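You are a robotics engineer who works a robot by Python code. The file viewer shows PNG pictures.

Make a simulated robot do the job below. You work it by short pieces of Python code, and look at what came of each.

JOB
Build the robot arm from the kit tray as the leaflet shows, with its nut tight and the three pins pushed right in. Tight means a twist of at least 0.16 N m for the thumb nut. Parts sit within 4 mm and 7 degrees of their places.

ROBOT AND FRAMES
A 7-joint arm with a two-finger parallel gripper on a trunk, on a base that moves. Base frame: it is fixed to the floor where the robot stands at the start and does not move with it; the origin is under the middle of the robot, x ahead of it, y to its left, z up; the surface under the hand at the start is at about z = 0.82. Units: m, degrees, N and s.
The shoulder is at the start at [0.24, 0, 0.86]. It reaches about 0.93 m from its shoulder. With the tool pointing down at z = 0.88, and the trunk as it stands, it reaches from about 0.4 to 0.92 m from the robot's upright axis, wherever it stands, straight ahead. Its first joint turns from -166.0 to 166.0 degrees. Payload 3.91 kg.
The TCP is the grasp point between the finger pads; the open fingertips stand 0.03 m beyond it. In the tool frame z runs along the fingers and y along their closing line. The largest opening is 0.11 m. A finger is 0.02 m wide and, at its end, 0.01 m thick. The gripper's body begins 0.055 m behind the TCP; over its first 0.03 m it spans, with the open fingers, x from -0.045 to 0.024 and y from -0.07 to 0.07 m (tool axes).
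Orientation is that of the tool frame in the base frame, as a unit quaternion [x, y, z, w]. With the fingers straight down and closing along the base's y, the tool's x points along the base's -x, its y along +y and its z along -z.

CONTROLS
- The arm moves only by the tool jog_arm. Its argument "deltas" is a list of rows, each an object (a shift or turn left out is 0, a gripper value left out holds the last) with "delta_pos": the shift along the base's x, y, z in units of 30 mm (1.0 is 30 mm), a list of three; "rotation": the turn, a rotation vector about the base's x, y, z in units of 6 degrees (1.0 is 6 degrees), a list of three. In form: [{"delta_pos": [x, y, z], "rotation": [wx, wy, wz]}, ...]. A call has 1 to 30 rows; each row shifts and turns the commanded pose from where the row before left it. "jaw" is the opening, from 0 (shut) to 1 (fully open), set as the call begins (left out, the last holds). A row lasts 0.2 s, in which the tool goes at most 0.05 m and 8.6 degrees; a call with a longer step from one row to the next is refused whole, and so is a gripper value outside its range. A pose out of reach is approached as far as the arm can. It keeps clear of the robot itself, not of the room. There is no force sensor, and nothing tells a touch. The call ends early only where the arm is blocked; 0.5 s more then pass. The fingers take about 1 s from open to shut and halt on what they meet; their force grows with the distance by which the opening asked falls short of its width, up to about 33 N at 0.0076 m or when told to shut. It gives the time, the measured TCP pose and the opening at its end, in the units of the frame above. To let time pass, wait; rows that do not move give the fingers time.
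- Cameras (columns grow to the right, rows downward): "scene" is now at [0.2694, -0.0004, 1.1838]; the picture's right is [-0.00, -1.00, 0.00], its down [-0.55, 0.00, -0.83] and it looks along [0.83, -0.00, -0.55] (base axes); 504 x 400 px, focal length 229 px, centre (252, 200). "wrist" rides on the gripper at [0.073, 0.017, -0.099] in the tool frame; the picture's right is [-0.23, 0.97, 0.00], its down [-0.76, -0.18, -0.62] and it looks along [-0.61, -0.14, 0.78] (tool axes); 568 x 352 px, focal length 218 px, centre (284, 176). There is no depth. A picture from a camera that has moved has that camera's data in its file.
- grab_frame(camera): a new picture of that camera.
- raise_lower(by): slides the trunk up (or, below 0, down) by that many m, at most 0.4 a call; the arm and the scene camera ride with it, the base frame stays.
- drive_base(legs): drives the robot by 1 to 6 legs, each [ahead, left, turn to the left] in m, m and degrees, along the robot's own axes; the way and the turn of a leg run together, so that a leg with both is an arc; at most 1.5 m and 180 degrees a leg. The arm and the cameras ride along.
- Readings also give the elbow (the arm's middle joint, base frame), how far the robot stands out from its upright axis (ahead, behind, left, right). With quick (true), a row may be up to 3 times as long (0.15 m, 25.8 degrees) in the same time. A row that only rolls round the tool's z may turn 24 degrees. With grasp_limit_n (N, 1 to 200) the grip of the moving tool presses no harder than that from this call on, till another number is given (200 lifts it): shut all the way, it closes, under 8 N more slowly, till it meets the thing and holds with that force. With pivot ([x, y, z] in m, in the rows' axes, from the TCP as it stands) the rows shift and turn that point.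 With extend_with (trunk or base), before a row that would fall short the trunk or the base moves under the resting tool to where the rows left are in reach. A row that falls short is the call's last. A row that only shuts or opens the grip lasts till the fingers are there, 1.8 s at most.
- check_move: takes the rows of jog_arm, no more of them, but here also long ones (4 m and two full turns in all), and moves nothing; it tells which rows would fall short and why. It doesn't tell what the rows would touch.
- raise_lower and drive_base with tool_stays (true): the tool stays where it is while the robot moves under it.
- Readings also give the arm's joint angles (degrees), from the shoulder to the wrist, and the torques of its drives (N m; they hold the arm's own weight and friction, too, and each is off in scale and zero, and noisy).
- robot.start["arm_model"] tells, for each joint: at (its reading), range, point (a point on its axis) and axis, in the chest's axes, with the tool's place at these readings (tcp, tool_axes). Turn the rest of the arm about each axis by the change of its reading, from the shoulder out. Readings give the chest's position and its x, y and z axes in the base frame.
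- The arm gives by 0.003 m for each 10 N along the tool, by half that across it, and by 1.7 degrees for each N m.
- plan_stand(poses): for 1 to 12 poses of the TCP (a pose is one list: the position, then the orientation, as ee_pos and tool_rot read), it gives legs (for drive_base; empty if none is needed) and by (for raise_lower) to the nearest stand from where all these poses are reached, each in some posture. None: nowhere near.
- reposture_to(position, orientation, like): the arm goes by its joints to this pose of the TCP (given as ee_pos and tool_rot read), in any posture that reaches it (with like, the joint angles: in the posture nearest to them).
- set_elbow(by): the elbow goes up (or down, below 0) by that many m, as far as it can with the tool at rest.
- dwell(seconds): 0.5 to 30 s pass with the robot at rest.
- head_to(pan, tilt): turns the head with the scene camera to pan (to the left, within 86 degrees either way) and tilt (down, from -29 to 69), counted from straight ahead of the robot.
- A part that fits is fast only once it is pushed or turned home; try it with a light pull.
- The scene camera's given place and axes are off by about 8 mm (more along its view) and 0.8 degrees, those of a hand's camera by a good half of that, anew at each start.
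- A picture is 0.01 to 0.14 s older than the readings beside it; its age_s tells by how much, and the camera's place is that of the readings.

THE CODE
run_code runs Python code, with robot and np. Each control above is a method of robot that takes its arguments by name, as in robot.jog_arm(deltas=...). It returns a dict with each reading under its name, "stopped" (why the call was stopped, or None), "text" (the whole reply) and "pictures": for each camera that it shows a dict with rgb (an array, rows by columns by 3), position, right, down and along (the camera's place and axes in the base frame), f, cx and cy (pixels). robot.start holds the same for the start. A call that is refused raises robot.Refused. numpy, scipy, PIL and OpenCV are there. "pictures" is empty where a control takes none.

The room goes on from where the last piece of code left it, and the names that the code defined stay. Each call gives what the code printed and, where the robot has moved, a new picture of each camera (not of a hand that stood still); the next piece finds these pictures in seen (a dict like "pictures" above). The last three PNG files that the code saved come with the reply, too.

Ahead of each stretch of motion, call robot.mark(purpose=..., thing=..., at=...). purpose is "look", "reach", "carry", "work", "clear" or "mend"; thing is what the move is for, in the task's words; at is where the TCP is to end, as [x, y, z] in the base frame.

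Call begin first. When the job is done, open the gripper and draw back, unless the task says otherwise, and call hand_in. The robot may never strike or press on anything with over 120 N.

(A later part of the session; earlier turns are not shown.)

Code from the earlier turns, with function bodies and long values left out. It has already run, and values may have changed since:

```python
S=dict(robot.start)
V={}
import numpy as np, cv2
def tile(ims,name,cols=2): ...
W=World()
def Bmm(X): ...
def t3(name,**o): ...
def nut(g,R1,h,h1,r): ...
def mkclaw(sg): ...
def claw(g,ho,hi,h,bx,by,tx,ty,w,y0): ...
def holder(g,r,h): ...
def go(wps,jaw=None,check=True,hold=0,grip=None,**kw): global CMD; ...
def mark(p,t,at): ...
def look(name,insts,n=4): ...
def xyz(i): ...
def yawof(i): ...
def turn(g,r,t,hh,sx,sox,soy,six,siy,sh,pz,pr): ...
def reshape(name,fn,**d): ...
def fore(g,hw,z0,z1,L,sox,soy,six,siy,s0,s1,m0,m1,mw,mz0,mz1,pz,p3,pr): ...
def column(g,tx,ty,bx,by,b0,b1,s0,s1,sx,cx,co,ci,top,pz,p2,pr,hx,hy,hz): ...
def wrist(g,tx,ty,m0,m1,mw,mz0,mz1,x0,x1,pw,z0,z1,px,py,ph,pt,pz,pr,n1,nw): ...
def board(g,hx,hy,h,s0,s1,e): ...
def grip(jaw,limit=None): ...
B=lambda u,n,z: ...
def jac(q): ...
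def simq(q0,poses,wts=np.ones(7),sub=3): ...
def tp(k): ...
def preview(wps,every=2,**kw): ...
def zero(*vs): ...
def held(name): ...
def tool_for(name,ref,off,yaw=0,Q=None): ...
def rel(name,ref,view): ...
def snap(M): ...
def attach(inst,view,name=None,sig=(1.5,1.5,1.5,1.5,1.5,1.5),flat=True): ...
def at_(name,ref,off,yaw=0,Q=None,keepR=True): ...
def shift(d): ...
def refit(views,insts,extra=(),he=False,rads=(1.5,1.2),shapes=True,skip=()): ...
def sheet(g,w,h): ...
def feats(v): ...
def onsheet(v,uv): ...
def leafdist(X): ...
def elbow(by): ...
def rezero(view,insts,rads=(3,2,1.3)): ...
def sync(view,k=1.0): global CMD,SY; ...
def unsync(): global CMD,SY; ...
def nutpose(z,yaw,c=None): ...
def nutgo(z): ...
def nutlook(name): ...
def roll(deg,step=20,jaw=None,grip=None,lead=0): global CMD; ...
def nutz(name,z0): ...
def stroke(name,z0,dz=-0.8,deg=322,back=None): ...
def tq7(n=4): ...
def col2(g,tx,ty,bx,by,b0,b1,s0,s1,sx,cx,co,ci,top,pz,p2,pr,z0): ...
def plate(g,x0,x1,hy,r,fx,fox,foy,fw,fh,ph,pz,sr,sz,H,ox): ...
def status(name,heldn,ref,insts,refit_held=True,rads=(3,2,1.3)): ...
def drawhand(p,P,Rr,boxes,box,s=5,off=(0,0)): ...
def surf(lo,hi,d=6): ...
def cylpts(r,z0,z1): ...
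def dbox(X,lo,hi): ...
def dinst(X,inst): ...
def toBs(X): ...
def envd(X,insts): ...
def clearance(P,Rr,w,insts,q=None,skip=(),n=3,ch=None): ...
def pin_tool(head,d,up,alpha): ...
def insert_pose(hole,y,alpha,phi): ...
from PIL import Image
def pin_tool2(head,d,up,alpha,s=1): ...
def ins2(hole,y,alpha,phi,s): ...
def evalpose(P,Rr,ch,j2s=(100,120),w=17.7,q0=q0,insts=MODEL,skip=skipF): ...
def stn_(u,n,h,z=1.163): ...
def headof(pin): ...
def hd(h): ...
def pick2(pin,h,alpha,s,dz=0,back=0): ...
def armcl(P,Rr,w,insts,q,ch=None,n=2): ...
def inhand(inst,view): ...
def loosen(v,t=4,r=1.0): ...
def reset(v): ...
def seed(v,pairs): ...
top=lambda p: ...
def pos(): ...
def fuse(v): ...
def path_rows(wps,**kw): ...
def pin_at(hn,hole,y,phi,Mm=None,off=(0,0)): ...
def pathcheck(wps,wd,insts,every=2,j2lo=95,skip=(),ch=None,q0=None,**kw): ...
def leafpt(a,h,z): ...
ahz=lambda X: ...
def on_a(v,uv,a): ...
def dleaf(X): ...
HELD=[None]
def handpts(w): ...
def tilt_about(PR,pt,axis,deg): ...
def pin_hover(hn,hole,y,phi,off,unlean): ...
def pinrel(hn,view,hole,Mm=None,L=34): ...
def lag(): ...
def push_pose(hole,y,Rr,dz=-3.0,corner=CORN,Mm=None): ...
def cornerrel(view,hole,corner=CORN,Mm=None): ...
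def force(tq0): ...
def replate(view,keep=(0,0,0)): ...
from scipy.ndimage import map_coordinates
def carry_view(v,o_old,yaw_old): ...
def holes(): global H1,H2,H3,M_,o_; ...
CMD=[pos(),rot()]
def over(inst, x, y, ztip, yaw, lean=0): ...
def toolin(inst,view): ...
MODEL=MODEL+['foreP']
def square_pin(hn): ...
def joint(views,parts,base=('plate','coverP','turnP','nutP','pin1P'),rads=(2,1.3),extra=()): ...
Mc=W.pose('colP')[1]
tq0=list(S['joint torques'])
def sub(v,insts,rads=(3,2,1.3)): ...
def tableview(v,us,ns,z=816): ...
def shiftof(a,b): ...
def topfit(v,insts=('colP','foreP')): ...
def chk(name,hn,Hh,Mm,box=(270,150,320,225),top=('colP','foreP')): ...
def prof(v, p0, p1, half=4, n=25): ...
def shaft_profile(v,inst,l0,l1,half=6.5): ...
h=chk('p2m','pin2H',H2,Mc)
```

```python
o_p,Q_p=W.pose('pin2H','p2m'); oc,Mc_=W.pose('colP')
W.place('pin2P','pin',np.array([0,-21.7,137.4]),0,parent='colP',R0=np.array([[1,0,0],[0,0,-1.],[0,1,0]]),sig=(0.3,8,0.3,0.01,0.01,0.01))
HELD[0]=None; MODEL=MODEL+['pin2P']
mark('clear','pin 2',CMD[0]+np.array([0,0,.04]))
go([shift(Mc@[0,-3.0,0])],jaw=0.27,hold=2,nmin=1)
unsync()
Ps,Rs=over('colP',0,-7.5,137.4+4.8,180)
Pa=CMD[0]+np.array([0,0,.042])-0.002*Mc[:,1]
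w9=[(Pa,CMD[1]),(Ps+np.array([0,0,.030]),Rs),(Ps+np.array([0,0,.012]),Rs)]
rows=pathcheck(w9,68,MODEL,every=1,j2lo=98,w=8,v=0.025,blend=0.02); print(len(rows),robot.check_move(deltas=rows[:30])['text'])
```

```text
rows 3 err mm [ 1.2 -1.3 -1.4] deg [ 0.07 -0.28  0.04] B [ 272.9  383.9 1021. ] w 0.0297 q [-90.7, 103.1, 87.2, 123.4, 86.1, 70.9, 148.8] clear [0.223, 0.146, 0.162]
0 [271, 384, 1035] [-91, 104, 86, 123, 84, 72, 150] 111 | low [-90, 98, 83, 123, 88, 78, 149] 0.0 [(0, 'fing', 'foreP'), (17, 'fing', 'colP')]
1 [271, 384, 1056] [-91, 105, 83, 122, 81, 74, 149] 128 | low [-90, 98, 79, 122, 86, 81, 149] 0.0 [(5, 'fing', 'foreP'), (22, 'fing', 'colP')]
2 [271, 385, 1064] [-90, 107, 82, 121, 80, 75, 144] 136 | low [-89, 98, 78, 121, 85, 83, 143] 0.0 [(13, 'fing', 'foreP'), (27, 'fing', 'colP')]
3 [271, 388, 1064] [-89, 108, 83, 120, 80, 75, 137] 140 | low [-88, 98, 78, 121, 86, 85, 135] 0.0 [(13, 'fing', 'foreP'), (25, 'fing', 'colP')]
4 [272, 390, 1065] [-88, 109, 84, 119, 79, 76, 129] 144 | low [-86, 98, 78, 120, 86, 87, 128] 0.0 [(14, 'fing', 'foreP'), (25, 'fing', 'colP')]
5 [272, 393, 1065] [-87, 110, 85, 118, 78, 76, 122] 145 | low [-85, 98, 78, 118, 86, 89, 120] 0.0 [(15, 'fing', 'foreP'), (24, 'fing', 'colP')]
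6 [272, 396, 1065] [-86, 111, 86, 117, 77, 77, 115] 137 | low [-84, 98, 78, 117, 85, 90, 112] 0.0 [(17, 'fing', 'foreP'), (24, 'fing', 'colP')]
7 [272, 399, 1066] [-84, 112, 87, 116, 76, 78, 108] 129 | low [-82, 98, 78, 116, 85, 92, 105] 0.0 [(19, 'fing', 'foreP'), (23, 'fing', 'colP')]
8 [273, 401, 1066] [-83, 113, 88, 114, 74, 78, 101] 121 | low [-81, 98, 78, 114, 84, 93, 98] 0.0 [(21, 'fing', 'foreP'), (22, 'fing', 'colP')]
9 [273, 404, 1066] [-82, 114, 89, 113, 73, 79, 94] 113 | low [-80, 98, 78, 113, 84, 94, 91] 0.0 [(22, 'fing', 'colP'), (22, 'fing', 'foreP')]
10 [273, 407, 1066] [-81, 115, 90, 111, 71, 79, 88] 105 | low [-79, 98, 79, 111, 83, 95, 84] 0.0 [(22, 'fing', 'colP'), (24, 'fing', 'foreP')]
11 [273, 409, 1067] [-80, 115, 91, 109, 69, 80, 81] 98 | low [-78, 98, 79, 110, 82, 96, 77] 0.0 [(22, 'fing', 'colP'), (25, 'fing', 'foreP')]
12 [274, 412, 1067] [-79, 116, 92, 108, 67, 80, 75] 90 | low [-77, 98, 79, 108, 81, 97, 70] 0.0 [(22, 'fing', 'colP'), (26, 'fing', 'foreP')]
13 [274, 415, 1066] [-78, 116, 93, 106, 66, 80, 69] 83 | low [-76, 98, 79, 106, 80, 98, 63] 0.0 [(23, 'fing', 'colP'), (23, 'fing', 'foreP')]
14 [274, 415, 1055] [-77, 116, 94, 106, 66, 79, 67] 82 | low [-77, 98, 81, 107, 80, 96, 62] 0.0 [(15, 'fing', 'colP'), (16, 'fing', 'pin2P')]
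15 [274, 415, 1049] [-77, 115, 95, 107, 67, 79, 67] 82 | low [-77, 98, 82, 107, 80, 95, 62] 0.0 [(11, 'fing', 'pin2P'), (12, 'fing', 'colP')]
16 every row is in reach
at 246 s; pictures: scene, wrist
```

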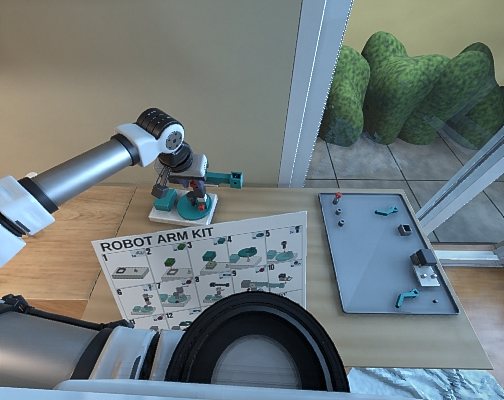

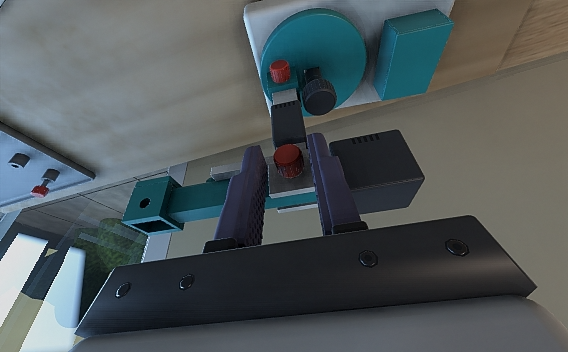

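```python
mark('reach','pin 2',Ps)
Pa=CMD[0]+np.array([0,0,.040])-0.014*Mc[:,1]
w9=[(Pa,CMD[1]),(Ps+np.array([0,0,.028]),Rs),(Ps+np.array([0,0,.011]),Rs)]
go(w9,jaw=0.6,w=8,v=0.025,blend=0.02)
look('p2n',MODEL,n=8); loosen('p2n',2,0.3); rezero('p2n',['plate','coverP','turnP','pin1P'],rads=(3,2,1.3))
W.fit([('p2n',i) for i in MODEL],['p2n@','colP:','foreP:','pin2P:'],rads=(3,2,1.3),verbose=False)
for k in ('p2n@','colP:','foreP:','pin2P:'): W.show(k)
print(toolin('colP','p2n'))
b=(200,40,380,220); tile([W.draw('p2n',box=b,gamma=0.8),W.draw('p2n',box=b,over=False,gamma=0.8)],'z.png')
```

```text
rows 16 err mm [-0.7 -2.4  0.4] deg [0.64 0.02 0.06] B [ 275.6  413.6 1048.5] w 0.0667 q [-77.4, 107.7, 88.9, 107.3, 73.5, 85.8, 63.7] clear [0.2, 0.182, 0.218]
p2n@ x=1.23(0.54) y=0.87(0.55) z=0.41(0.39) a=0.17(0.16) b=0.43(0.15) c=0.03(0.08)
p2n@ x=1.09(0.47) y=1.03(0.53) z=0.34(0.35) a=0.15(0.15) b=0.39(0.13) c=0.05(0.08)
colP: x=33.62(0.37) y=0.59(0.28) z=13.93(0.44) rx=0.08(0.17) ry=0.50(0.23) yaw=-0.82(0.14)
foreP: x=-0.70(0.36) y=0.31(0.11) z=117.55(0.45) rx=0.25(0.14) ry=-0.99(0.24) yaw=0.09(0.13)
pin2P: x=0.26(0.20) y=-22.41(0.14) z=137.30(0.27) rx=0.00(0.01) ry=0.00(0.01) yaw=0.00(0.01)
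(array([  0.95,  -8.13, 154.44]), array([-0.17,  0.49,  1.14]))
at 249 s; pictures: scene, wrist, z.png
```

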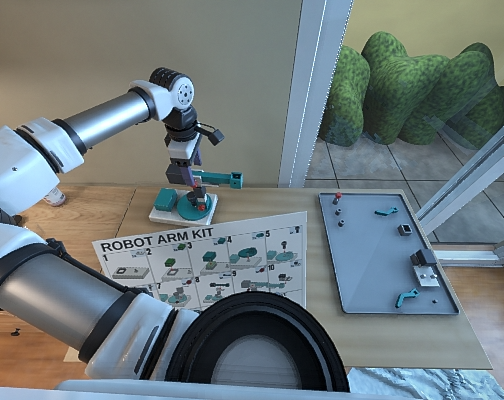

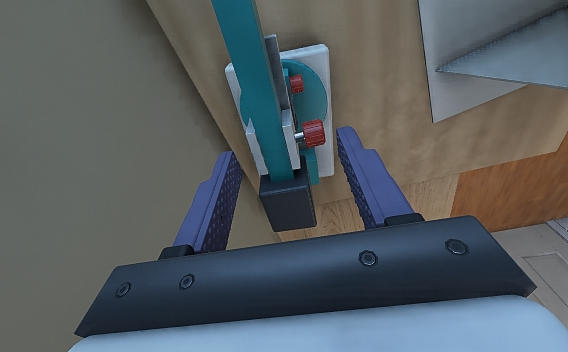

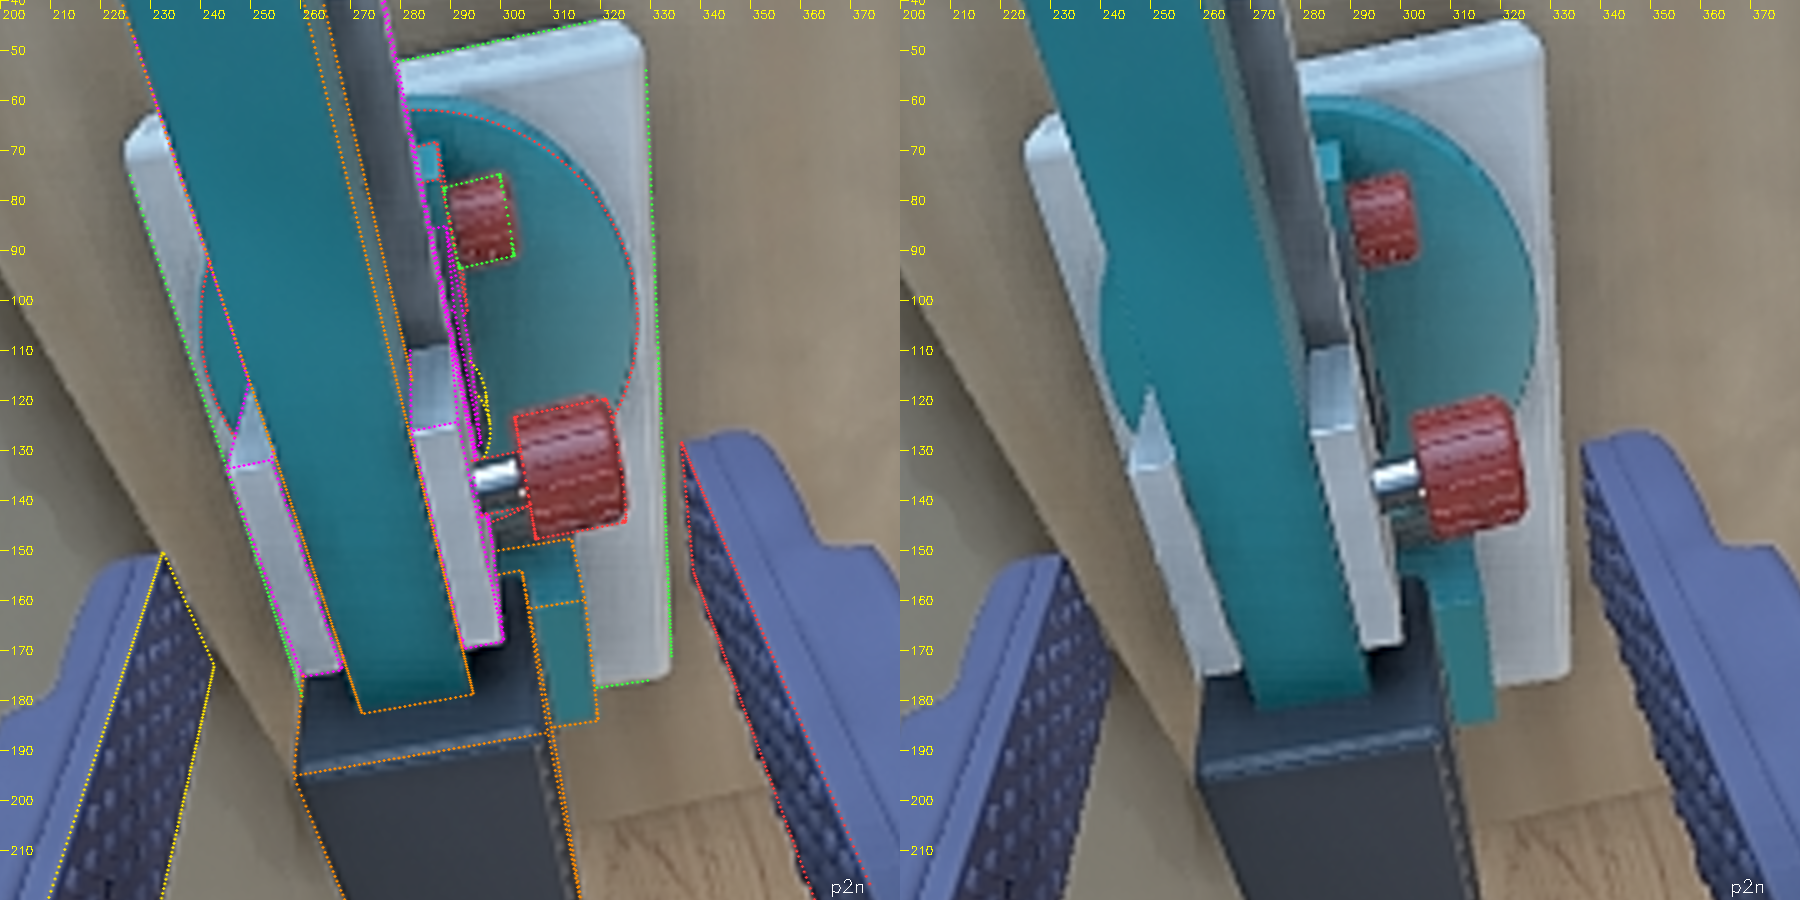

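```python
sync('p2n',0.6)
Ps,Rs=over('colP',0,-7.3,137.3+4.6,180)
go([(Ps,Rs)],v=0.006)
look('p2o',MODEL,n=8); loosen('p2o',2,0.3); rezero('p2o',MODEL,rads=(3,2,1.3))
print(toolin('colP','p2o'))
b=(200,60,380,220); Image.fromarray(W.draw('p2o',box=b,gamma=0.8,size=1200)).save('z.png')
```

```text
offset [ 0.76 -2.74  1.37] [0.72 0.45 0.15]
rows 4 err mm [-0.8 -0.2 -1.2] deg [ 0.17 -0.14  0.3 ] B [ 274.5  415.  1035.7] w 0.0667 q [-77.3, 106.7, 90.1, 107.6, 74.8, 85.0, 64.3] clear [0.195, 0.173, 0.216]
p2o@ x=0.57(0.04) y=0.98(0.13) z=0.40(0.12) a=-0.00(0.04) b=0.39(0.03) c=0.12(0.03)
(array([ -0.25,  -7.41, 141.39]), array([-0.19,  0.27,  0.42]))
at 250 s; pictures: scene, wrist, z.png
```

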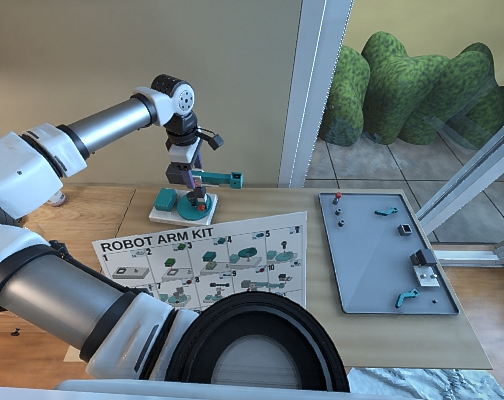

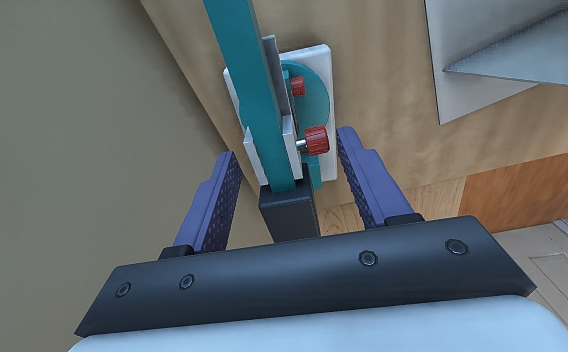

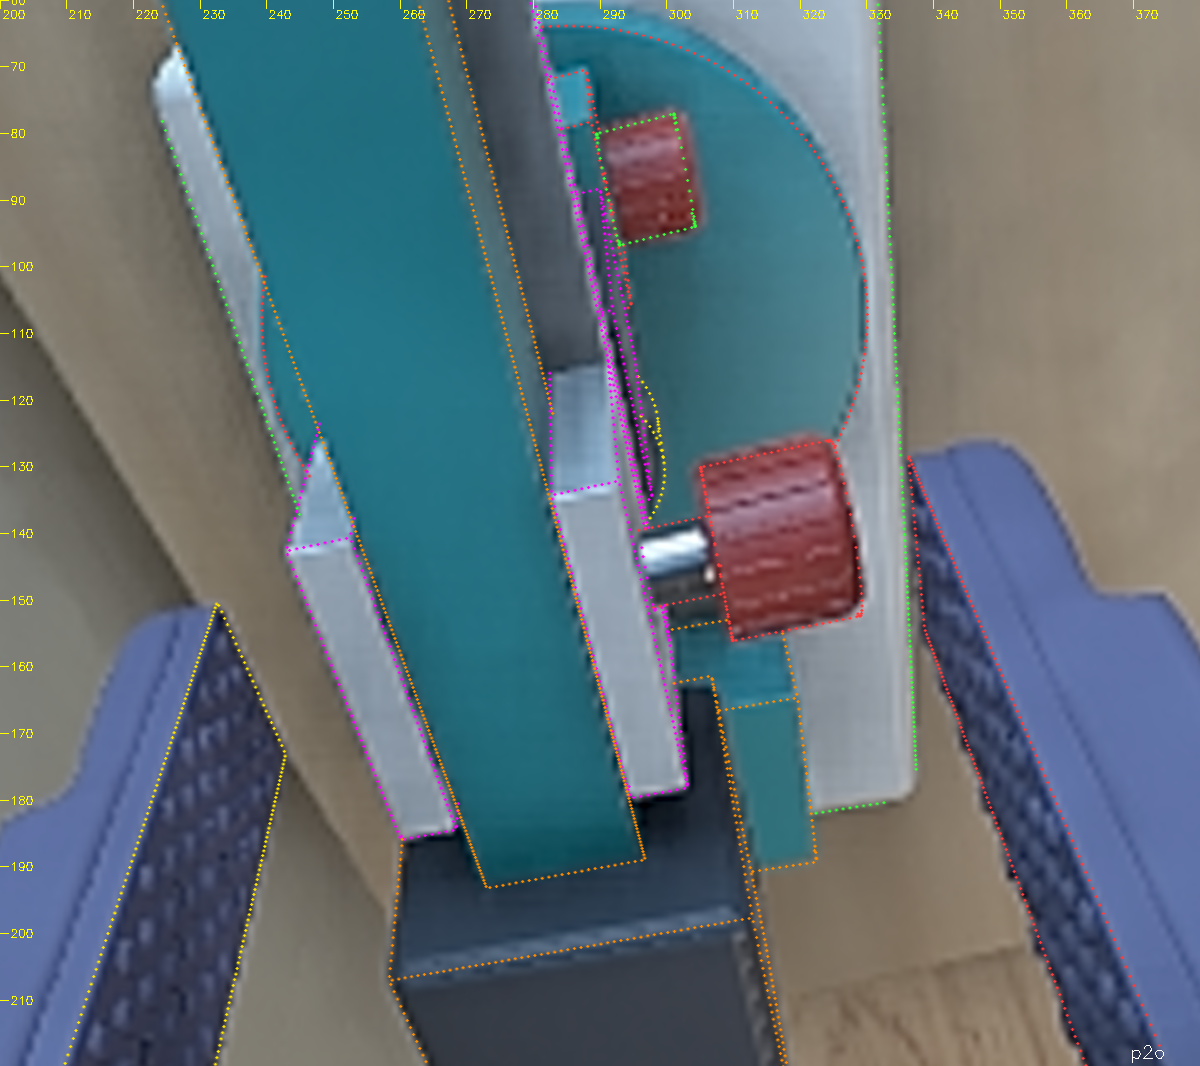

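```python
mark('work','pin 2',CMD[0])
grip(0.0)
look('p2p',MODEL,n=8); loosen('p2p',2,0.3); rezero('p2p',['plate','coverP','turnP','pin1P'],rads=(3,2,1.3))
W.p['pin2P:y']=-15.8; W.prior['pin2P:y']=(-15.8,3)
W.fit([('p2p',i) for i in MODEL],['p2p@','colP:','foreP:','pin2P:'],rads=(3,2,1.3),verbose=False)
for k in ('p2p@','colP:','foreP:','pin2P:'): W.show(k)
print(toolin('colP','p2p'))
b=(220,60,360,200); tile([W.draw('p2p',box=b,gamma=0.8),W.draw('p2p',box=b,over=False,gamma=0.8)],'z.png')
```

```text
width 0.0435 t 255.6
p2p@ x=0.29(0.50) y=0.87(0.56) z=0.24(0.38) a=0.03(0.17) b=0.41(0.15) c=0.18(0.10)
p2p@ x=0.14(0.48) y=0.82(0.54) z=0.31(0.33) a=0.03(0.16) b=0.38(0.14) c=0.14(0.09)
colP: x=33.58(0.37) y=0.65(0.28) z=13.65(0.42) rx=0.72(0.18) ry=0.31(0.24) yaw=-0.22(0.18)
foreP: x=-0.70(0.41) y=0.46(0.11) z=117.80(0.46) rx=0.09(0.16) ry=0.53(0.37) yaw=0.72(0.17)
pin2P: x=0.09(0.21) y=-14.86(0.15) z=137.42(0.27) rx=-0.00(0.01) ry=0.00(0.01) yaw=-0.00(0.01)
(array([  0.13,  -6.83, 141.84]), array([-1.09,  0.51, -0.48]))
at 260 s; pictures: scene, wrist, z.png
```

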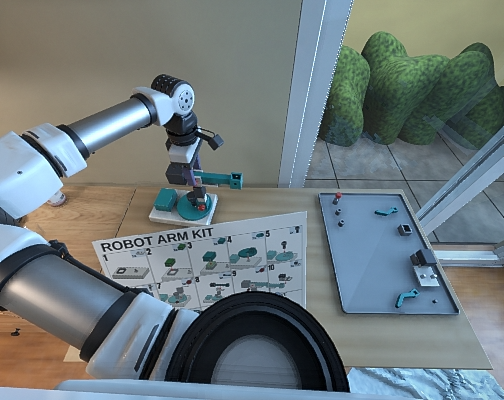

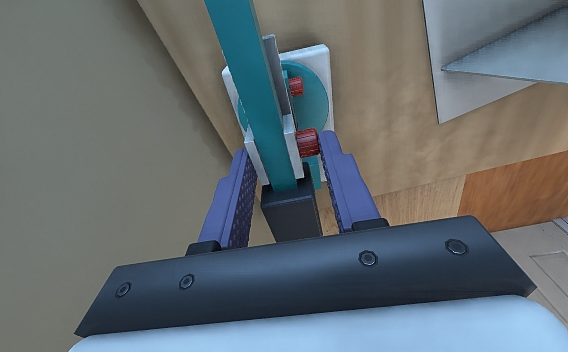

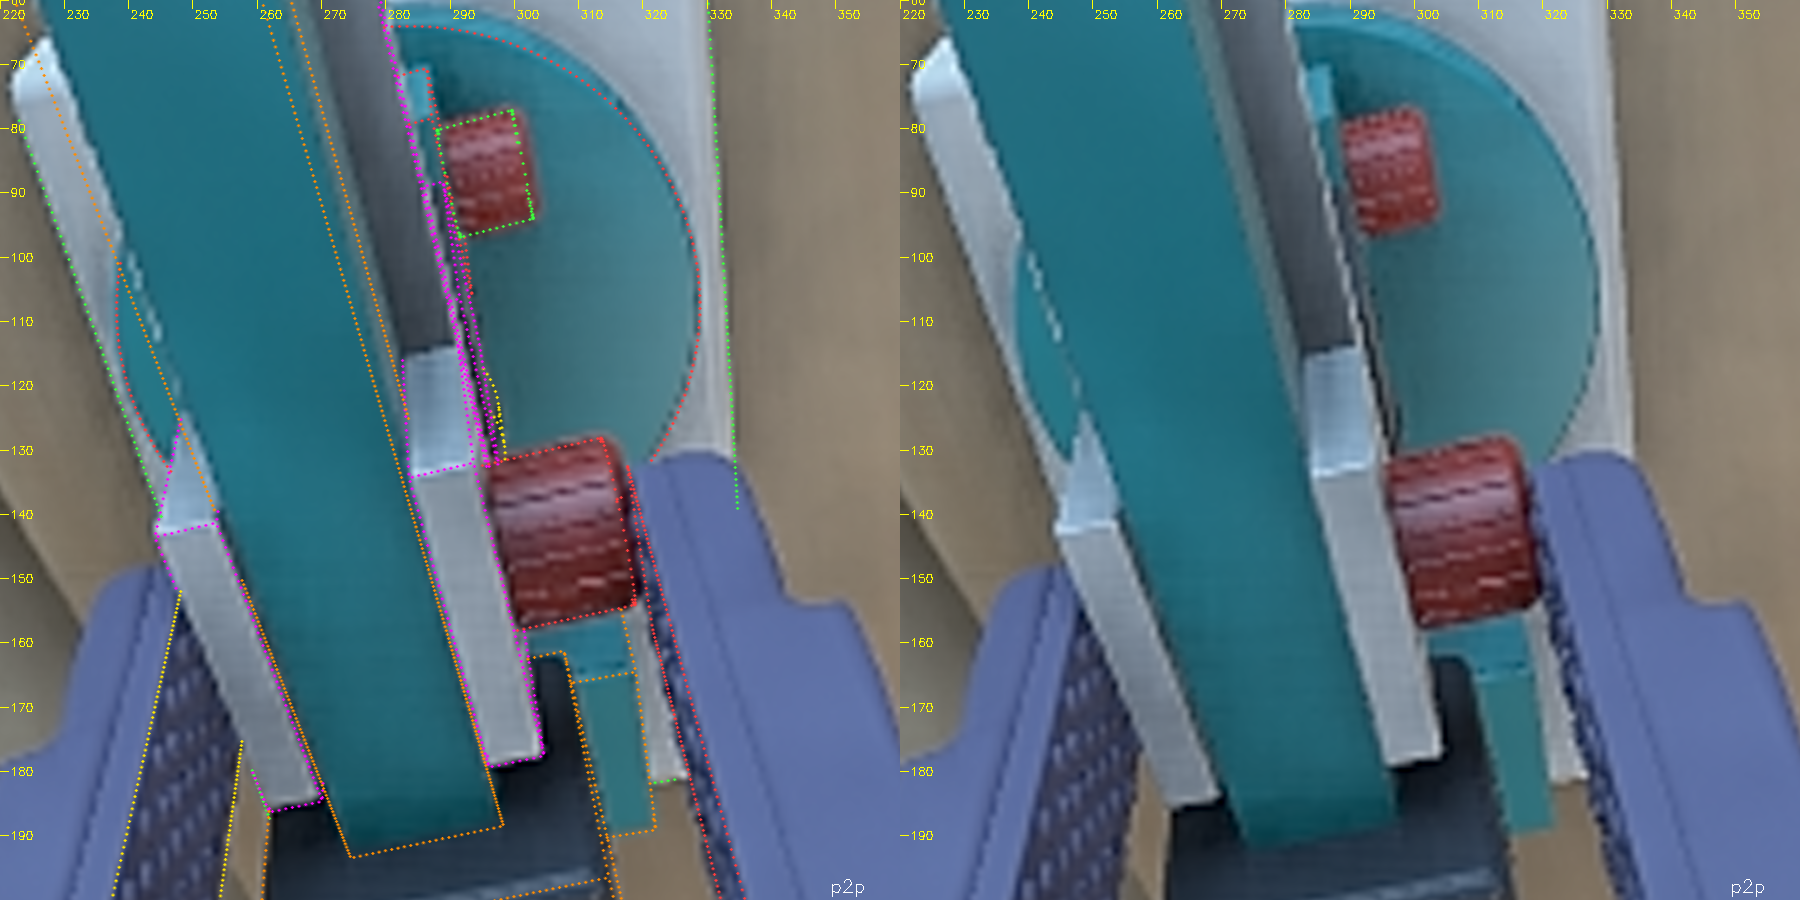

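```python
mark('clear','pin 2',CMD[0]+np.array([0,0,.06]))
go([shift((0,0,0.5))],jaw=0.52,hold=2,nmin=1)
look('p2q',MODEL,n=10); loosen('p2q',2,0.3); rezero('p2q',['plate','coverP','turnP','pin1P'],rads=(3,2,1.3))
W.p['foreP:yaw']=0.1; W.p['foreP:y']=0.1; W.p['foreP:ry']=0
W.fit([('p2q',i) for i in MODEL],['p2q@','colP:','foreP:','pin2P:'],rads=(3,2,1.3),verbose=False)
for k in ('p2q@','colP:','foreP:','pin2P:'): W.show(k)
print(S['clock'])
def yprofile(v,inst,x,z,y0,y1,xs=3):
    o,Q=W.pose(inst); ys=np.arange(y0,y1,.1); X=o+np.array([[x+dx,y,z] for dx in np.linspace(-xs,xs,7) for y in ys])@Q.T; uv=W.project(v,X)
    return ys,np.stack([map_coordinates(V[v]['f32'][...,c],[uv[:,1],uv[:,0]],order=3).reshape(7,-1).mean(0) for c in range(3)],1)
b=(270,60,340,170); tile([W.draw('p2q',box=b,gamma=0.8),W.draw('p2q',box=b,over=False,gamma=0.8)],'z.png')
```

```text
rows 3 err mm [-0.5 -0.  -1.5] deg [ 0.36 -0.27 -0.02] B [ 274.5  415.4 1035.9] w 0.0576 q [-77.4, 106.7, 90.0, 107.7, 74.9, 84.8, 64.6] clear [0.195, 0.173, 0.216]
p2q@ x=0.47(0.49) y=1.68(0.53) z=0.23(0.37) a=-0.01(0.16) b=0.50(0.15) c=0.25(0.10)
p2q@ x=0.03(0.46) y=1.74(0.50) z=-0.22(0.33) a=0.02(0.16) b=0.39(0.14) c=0.25(0.10)
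colP: x=33.93(0.37) y=0.92(0.28) z=14.64(0.42) rx=0.24(0.18) ry=0.31(0.23) yaw=-0.30(0.15)
foreP: x=2.10(0.42) y=-0.70(0.12) z=119.32(0.46) rx=0.57(0.15) ry=-1.37(0.25) yaw=-1.32(0.12)
pin2P: x=0.26(0.20) y=-15.65(0.14) z=137.31(0.26) rx=0.00(0.01) ry=0.00(0.01) yaw=0.00(0.01)
262.1
at 262 s; pictures: scene, wrist, z.png
```

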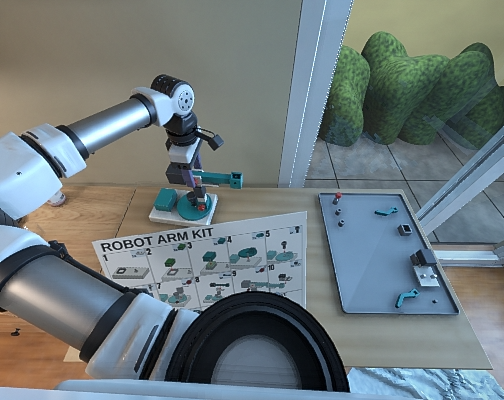

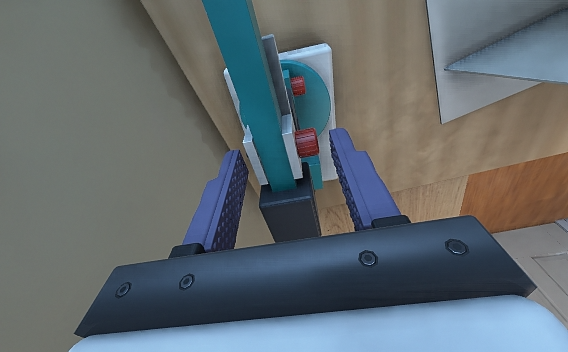

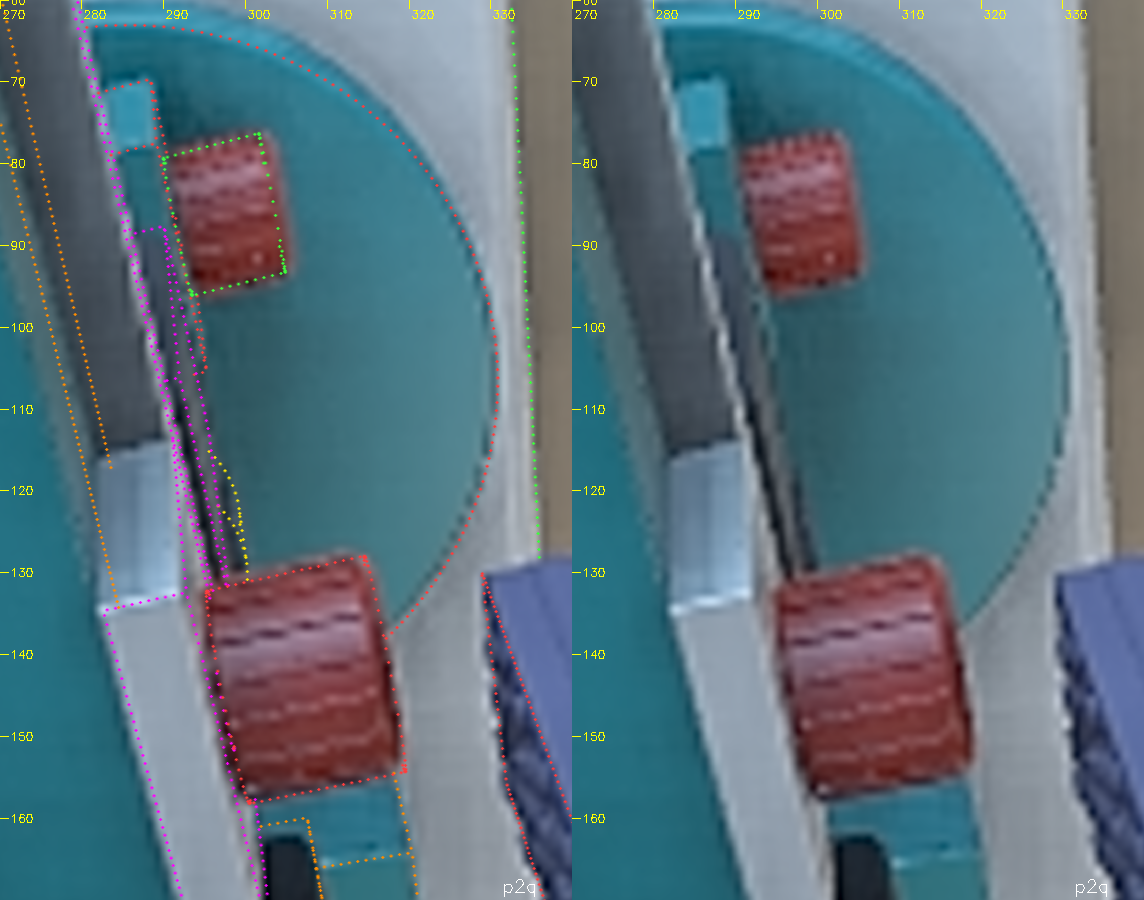

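```python
for k,a in (('x',0.1),('y',0.1),('z',117.8),('rx',0),('ry',0),('yaw',0.0)): W.p['foreP:'+k]=a; W.prior['foreP:'+k]=(a,dict(x=.3,y=.2,z=.3,rx=.3,ry=.4,yaw=.5)[k])
W.fit([('p2q',i) for i in MODEL],['p2q@','colP:','foreP:','pin2P:'],rads=(1.3,1.1),verbose=False)
for k in ('p2q@','colP:','foreP:','pin2P:'): W.show(k)
W.prior['pin1P:x']=(33.6,0.2); W.prior['pin1P:z']=(30.0,0.2); W.prior['pin1P:y']=(-15.8,3)
for v in ('f0','f4','f5','f6','f7','f8','p2n','p2o','p2q','p2d','p2e','p2f','p1m'):
    sv=dict(W.p)
    if 'pin1P' not in W.views[v]['insts']: W.views[v]['insts']=list(W.views[v]['insts'])+['pin1P']
    W.fit([(v,i) for i in ('plate','turnP','nutP','coverP')],[v+'@'],rads=(2,1.3),verbose=False)
    W.p['pin1P:y']=-15.9; W.fit([(v,'pin1P')],['pin1P:'],rads=(2,1.3),verbose=False); print(v,end=' '); W.show('pin1P:'); W.p.update(sv)
im=np.full((600,1300,3),255,np.uint8)
for i,(v,inst,x,z,col) in enumerate((('p2q','turnP',33.6,38.5,(255,0,0)),('p2o','turnP',33.6,38.5,(200,120,0)),('p2q','colP',0,146,(0,0,255)),('p2q','turnP',48.6,38,(0,150,0)))):
    ys,c=yprofile(v,inst,x,z,-34,-8,xs=2 if i<3 else 0); y=c@[.3,.59,.11]; pts=np.c_[(ys+34)*50,590-y*3].astype(np.int32); cv2.polylines(im,[pts],False,col,2)
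    if i<3: pts=np.c_[(ys+34)*50,400-(c[:,0]-c[:,1])*2].astype(np.int32); cv2.polylines(im,[pts],False,col,1)
for x in range(-34,-8): cv2.line(im,((x+34)*50,0),((x+34)*50,600),(200,200,200),1); cv2.putText(im,str(x),((x+34)*50+2,590),0,0.45,(0,0,0),1)
Image.fromarray(im).save('z2.png')
```

```text
p2q@ x=0.08(0.46) y=1.63(0.50) z=0.41(0.33) a=-0.02(0.15) b=0.40(0.14) c=0.20(0.10)
colP: x=33.49(0.35) y=0.63(0.26) z=13.46(0.38) rx=-0.09(0.17) ry=0.11(0.22) yaw=-0.30(0.14)
foreP: x=-0.35(0.20) y=-0.01(0.09) z=117.85(0.22) rx=0.35(0.15) ry=-0.05(0.25) yaw=-0.28(0.12)
pin2P: x=0.10(0.20) y=-16.33(0.11) z=137.38(0.26) rx=0.00(0.01) ry=-0.00(0.01) yaw=-0.00(0.01)
f0 pin1P: x=33.65(0.18) y=-15.97(0.30) z=30.00(0.20) rx=0.00(0.01) ry=0.00(0.01) yaw=0.00(0.01)
f4 pin1P: x=33.61(0.17) y=-15.31(0.14) z=30.01(0.20) rx=0.00(0.01) ry=-0.00(0.01) yaw=0.00(0.01)
f5 pin1P: x=33.64(0.16) y=-15.00(0.14) z=30.00(0.20) rx=0.00(0.01) ry=-0.00(0.01) yaw=0.00(0.01)
f6 pin1P: x=33.66(0.16) y=-15.24(0.13) z=30.01(0.20) rx=0.00(0.01) ry=-0.00(0.01) yaw=-0.00(0.01)
f7 pin1P: x=33.65(0.16) y=-15.09(0.12) z=30.00(0.20) rx=0.00(0.01) ry=-0.00(0.01) yaw=0.00(0.01)
f8 pin1P: x=33.65(0.18) y=-15.19(0.23) z=29.99(0.20) rx=0.00(0.01) ry=-0.00(0.01) yaw=0.00(0.01)
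p2n pin1P: x=33.62(0.17) y=-16.48(0.22) z=30.00(0.20) rx=-0.00(0.01) ry=-0.00(0.01) yaw=0.00(0.01)
p2o pin1P: x=33.61(0.18) y=-16.24(0.18) z=30.01(0.20) rx=-0.00(0.01) ry=-0.00(0.01) yaw=-0.00(0.01)
p2q pin1P: x=33.65(0.17) y=-15.84(0.17) z=29.99(0.20) rx=0.00(0.01) ry=-0.00(0.01) yaw=0.00(0.01)
p2d pin1P: x=33.58(0.18) y=-15.43(0.31) z=30.01(0.20) rx=-0.00(0.01) ry=-0.00(0.01) yaw=-0.00(0.01)
p2e pin1P: x=33.55(0.16) y=-15.62(0.27) z=30.01(0.20) rx=-0.00(0.01) ry=-0.00(0.01) yaw=-0.00(0.01)
p2f pin1P: x=33.61(0.15) y=-15.59(0.26) z=30.01(0.20) rx=-0.00(0.01) ry=-0.00(0.01) yaw=-0.00(0.01)
p1m pin1P: x=33.81(0.14) y=-15.79(0.28) z=30.06(0.19) rx=-0.00(0.01) ry=-0.00(0.01) yaw=0.00(0.01)
at 262 s; pictures: z2.png
```

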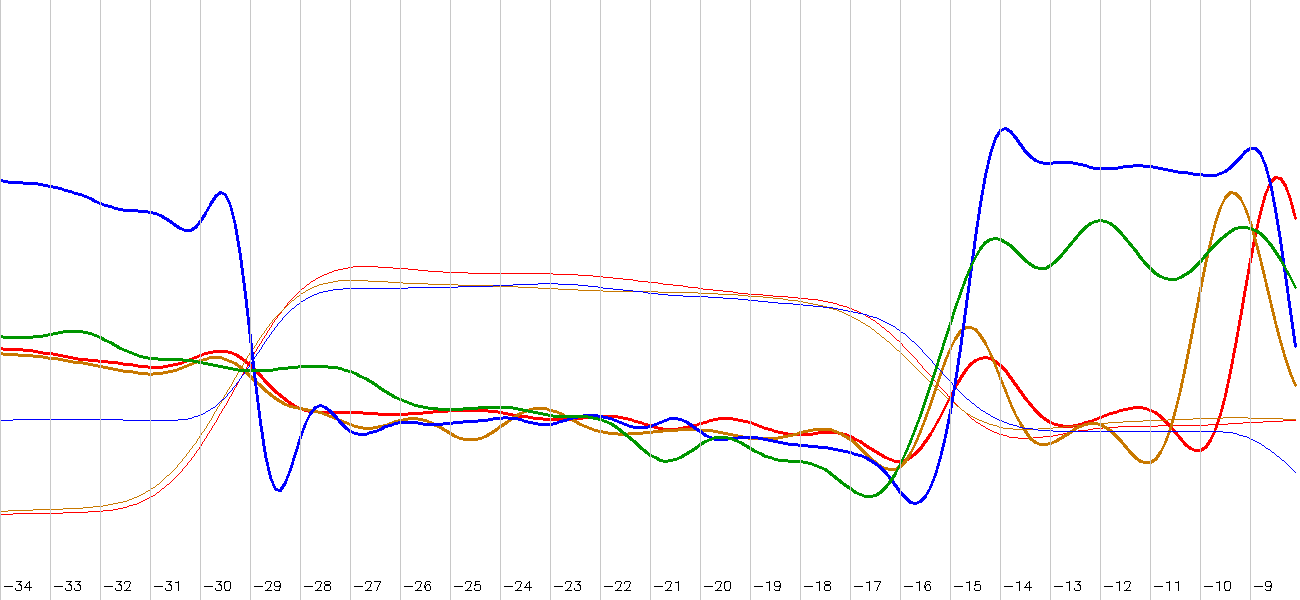

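```python
W.p['pin2P:y']=-15.5; W.p['pin1P:y']=-15.6; holes()
vs=[v for v in W.views if 'wrist' in W.views[v]['insts']]; print(vs)
ims=[]
for v in vs:
    o,M=W.pose('wrist'); uv=W.project(v,np.array([o+M@[28,0,28]]))[0]; c=W.cam(v)[0]; r_=218/np.linalg.norm(c-o)*75
    if 20<uv[0]<548 and 10<uv[1]<240:
        print(v,np.round(uv),np.round(M.T@(c-o))); b=(int(uv[0]-r_),int(uv[1]-r_),int(uv[0]+r_),int(uv[1]+r_)); ims.append(cv2.resize(W.draw(v,box=b,gamma=0.7,size=520),(520,520)))
tile(ims[:9],'z.png',cols=3)
g=W.geom('wrist'); print([(np.round(a,1).tolist(),np.round(b,1).tolist()) for a,b,_ in g.boxes])
```

```text
['W4', 'W5', 'W6', 'W7', 'B1', 'B2', 'B3', 'C1', 'C2', 'C3', 'T1', 'T2', 'T3', 'N1', 'N2', 'N3', 'K1', 'K2']
W4 [ 59. 190.] [604. -72. 379.]
W5 [219.  89.] [156.  74. 380.]
W6 [266.  81.] [ 83.  83. 380.]
W7 [327.  59.] [-12.  85. 380.]
B1 [121. 182.] [ 188. -169.  209.]
B3 [ 66. 240.] [ 186. -171.  135.]
K1 [304. 170.] [-180.   15.  297.]
K2 [307. 194.] [-180.   15.  243.]
[([-10.1, -9.9, 0.0], [10.1, 9.9, 32.7]), ([-14.6, -13.6, 32.7], [26.6, 13.6, 58.0]), ([17.2, -24.8, 9.9], [74.4, 24.8, 15.6]), ([17.2, -11.3, 15.6], [25.1, 11.3, 32.7]), ([46.8, 10.4, 15.6], [54.4, 17.9, 29.9]), ([46.8, -17.9, 15.6], [54.4, -10.4, 29.9])]
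at 262 s; pictures: z.png
```

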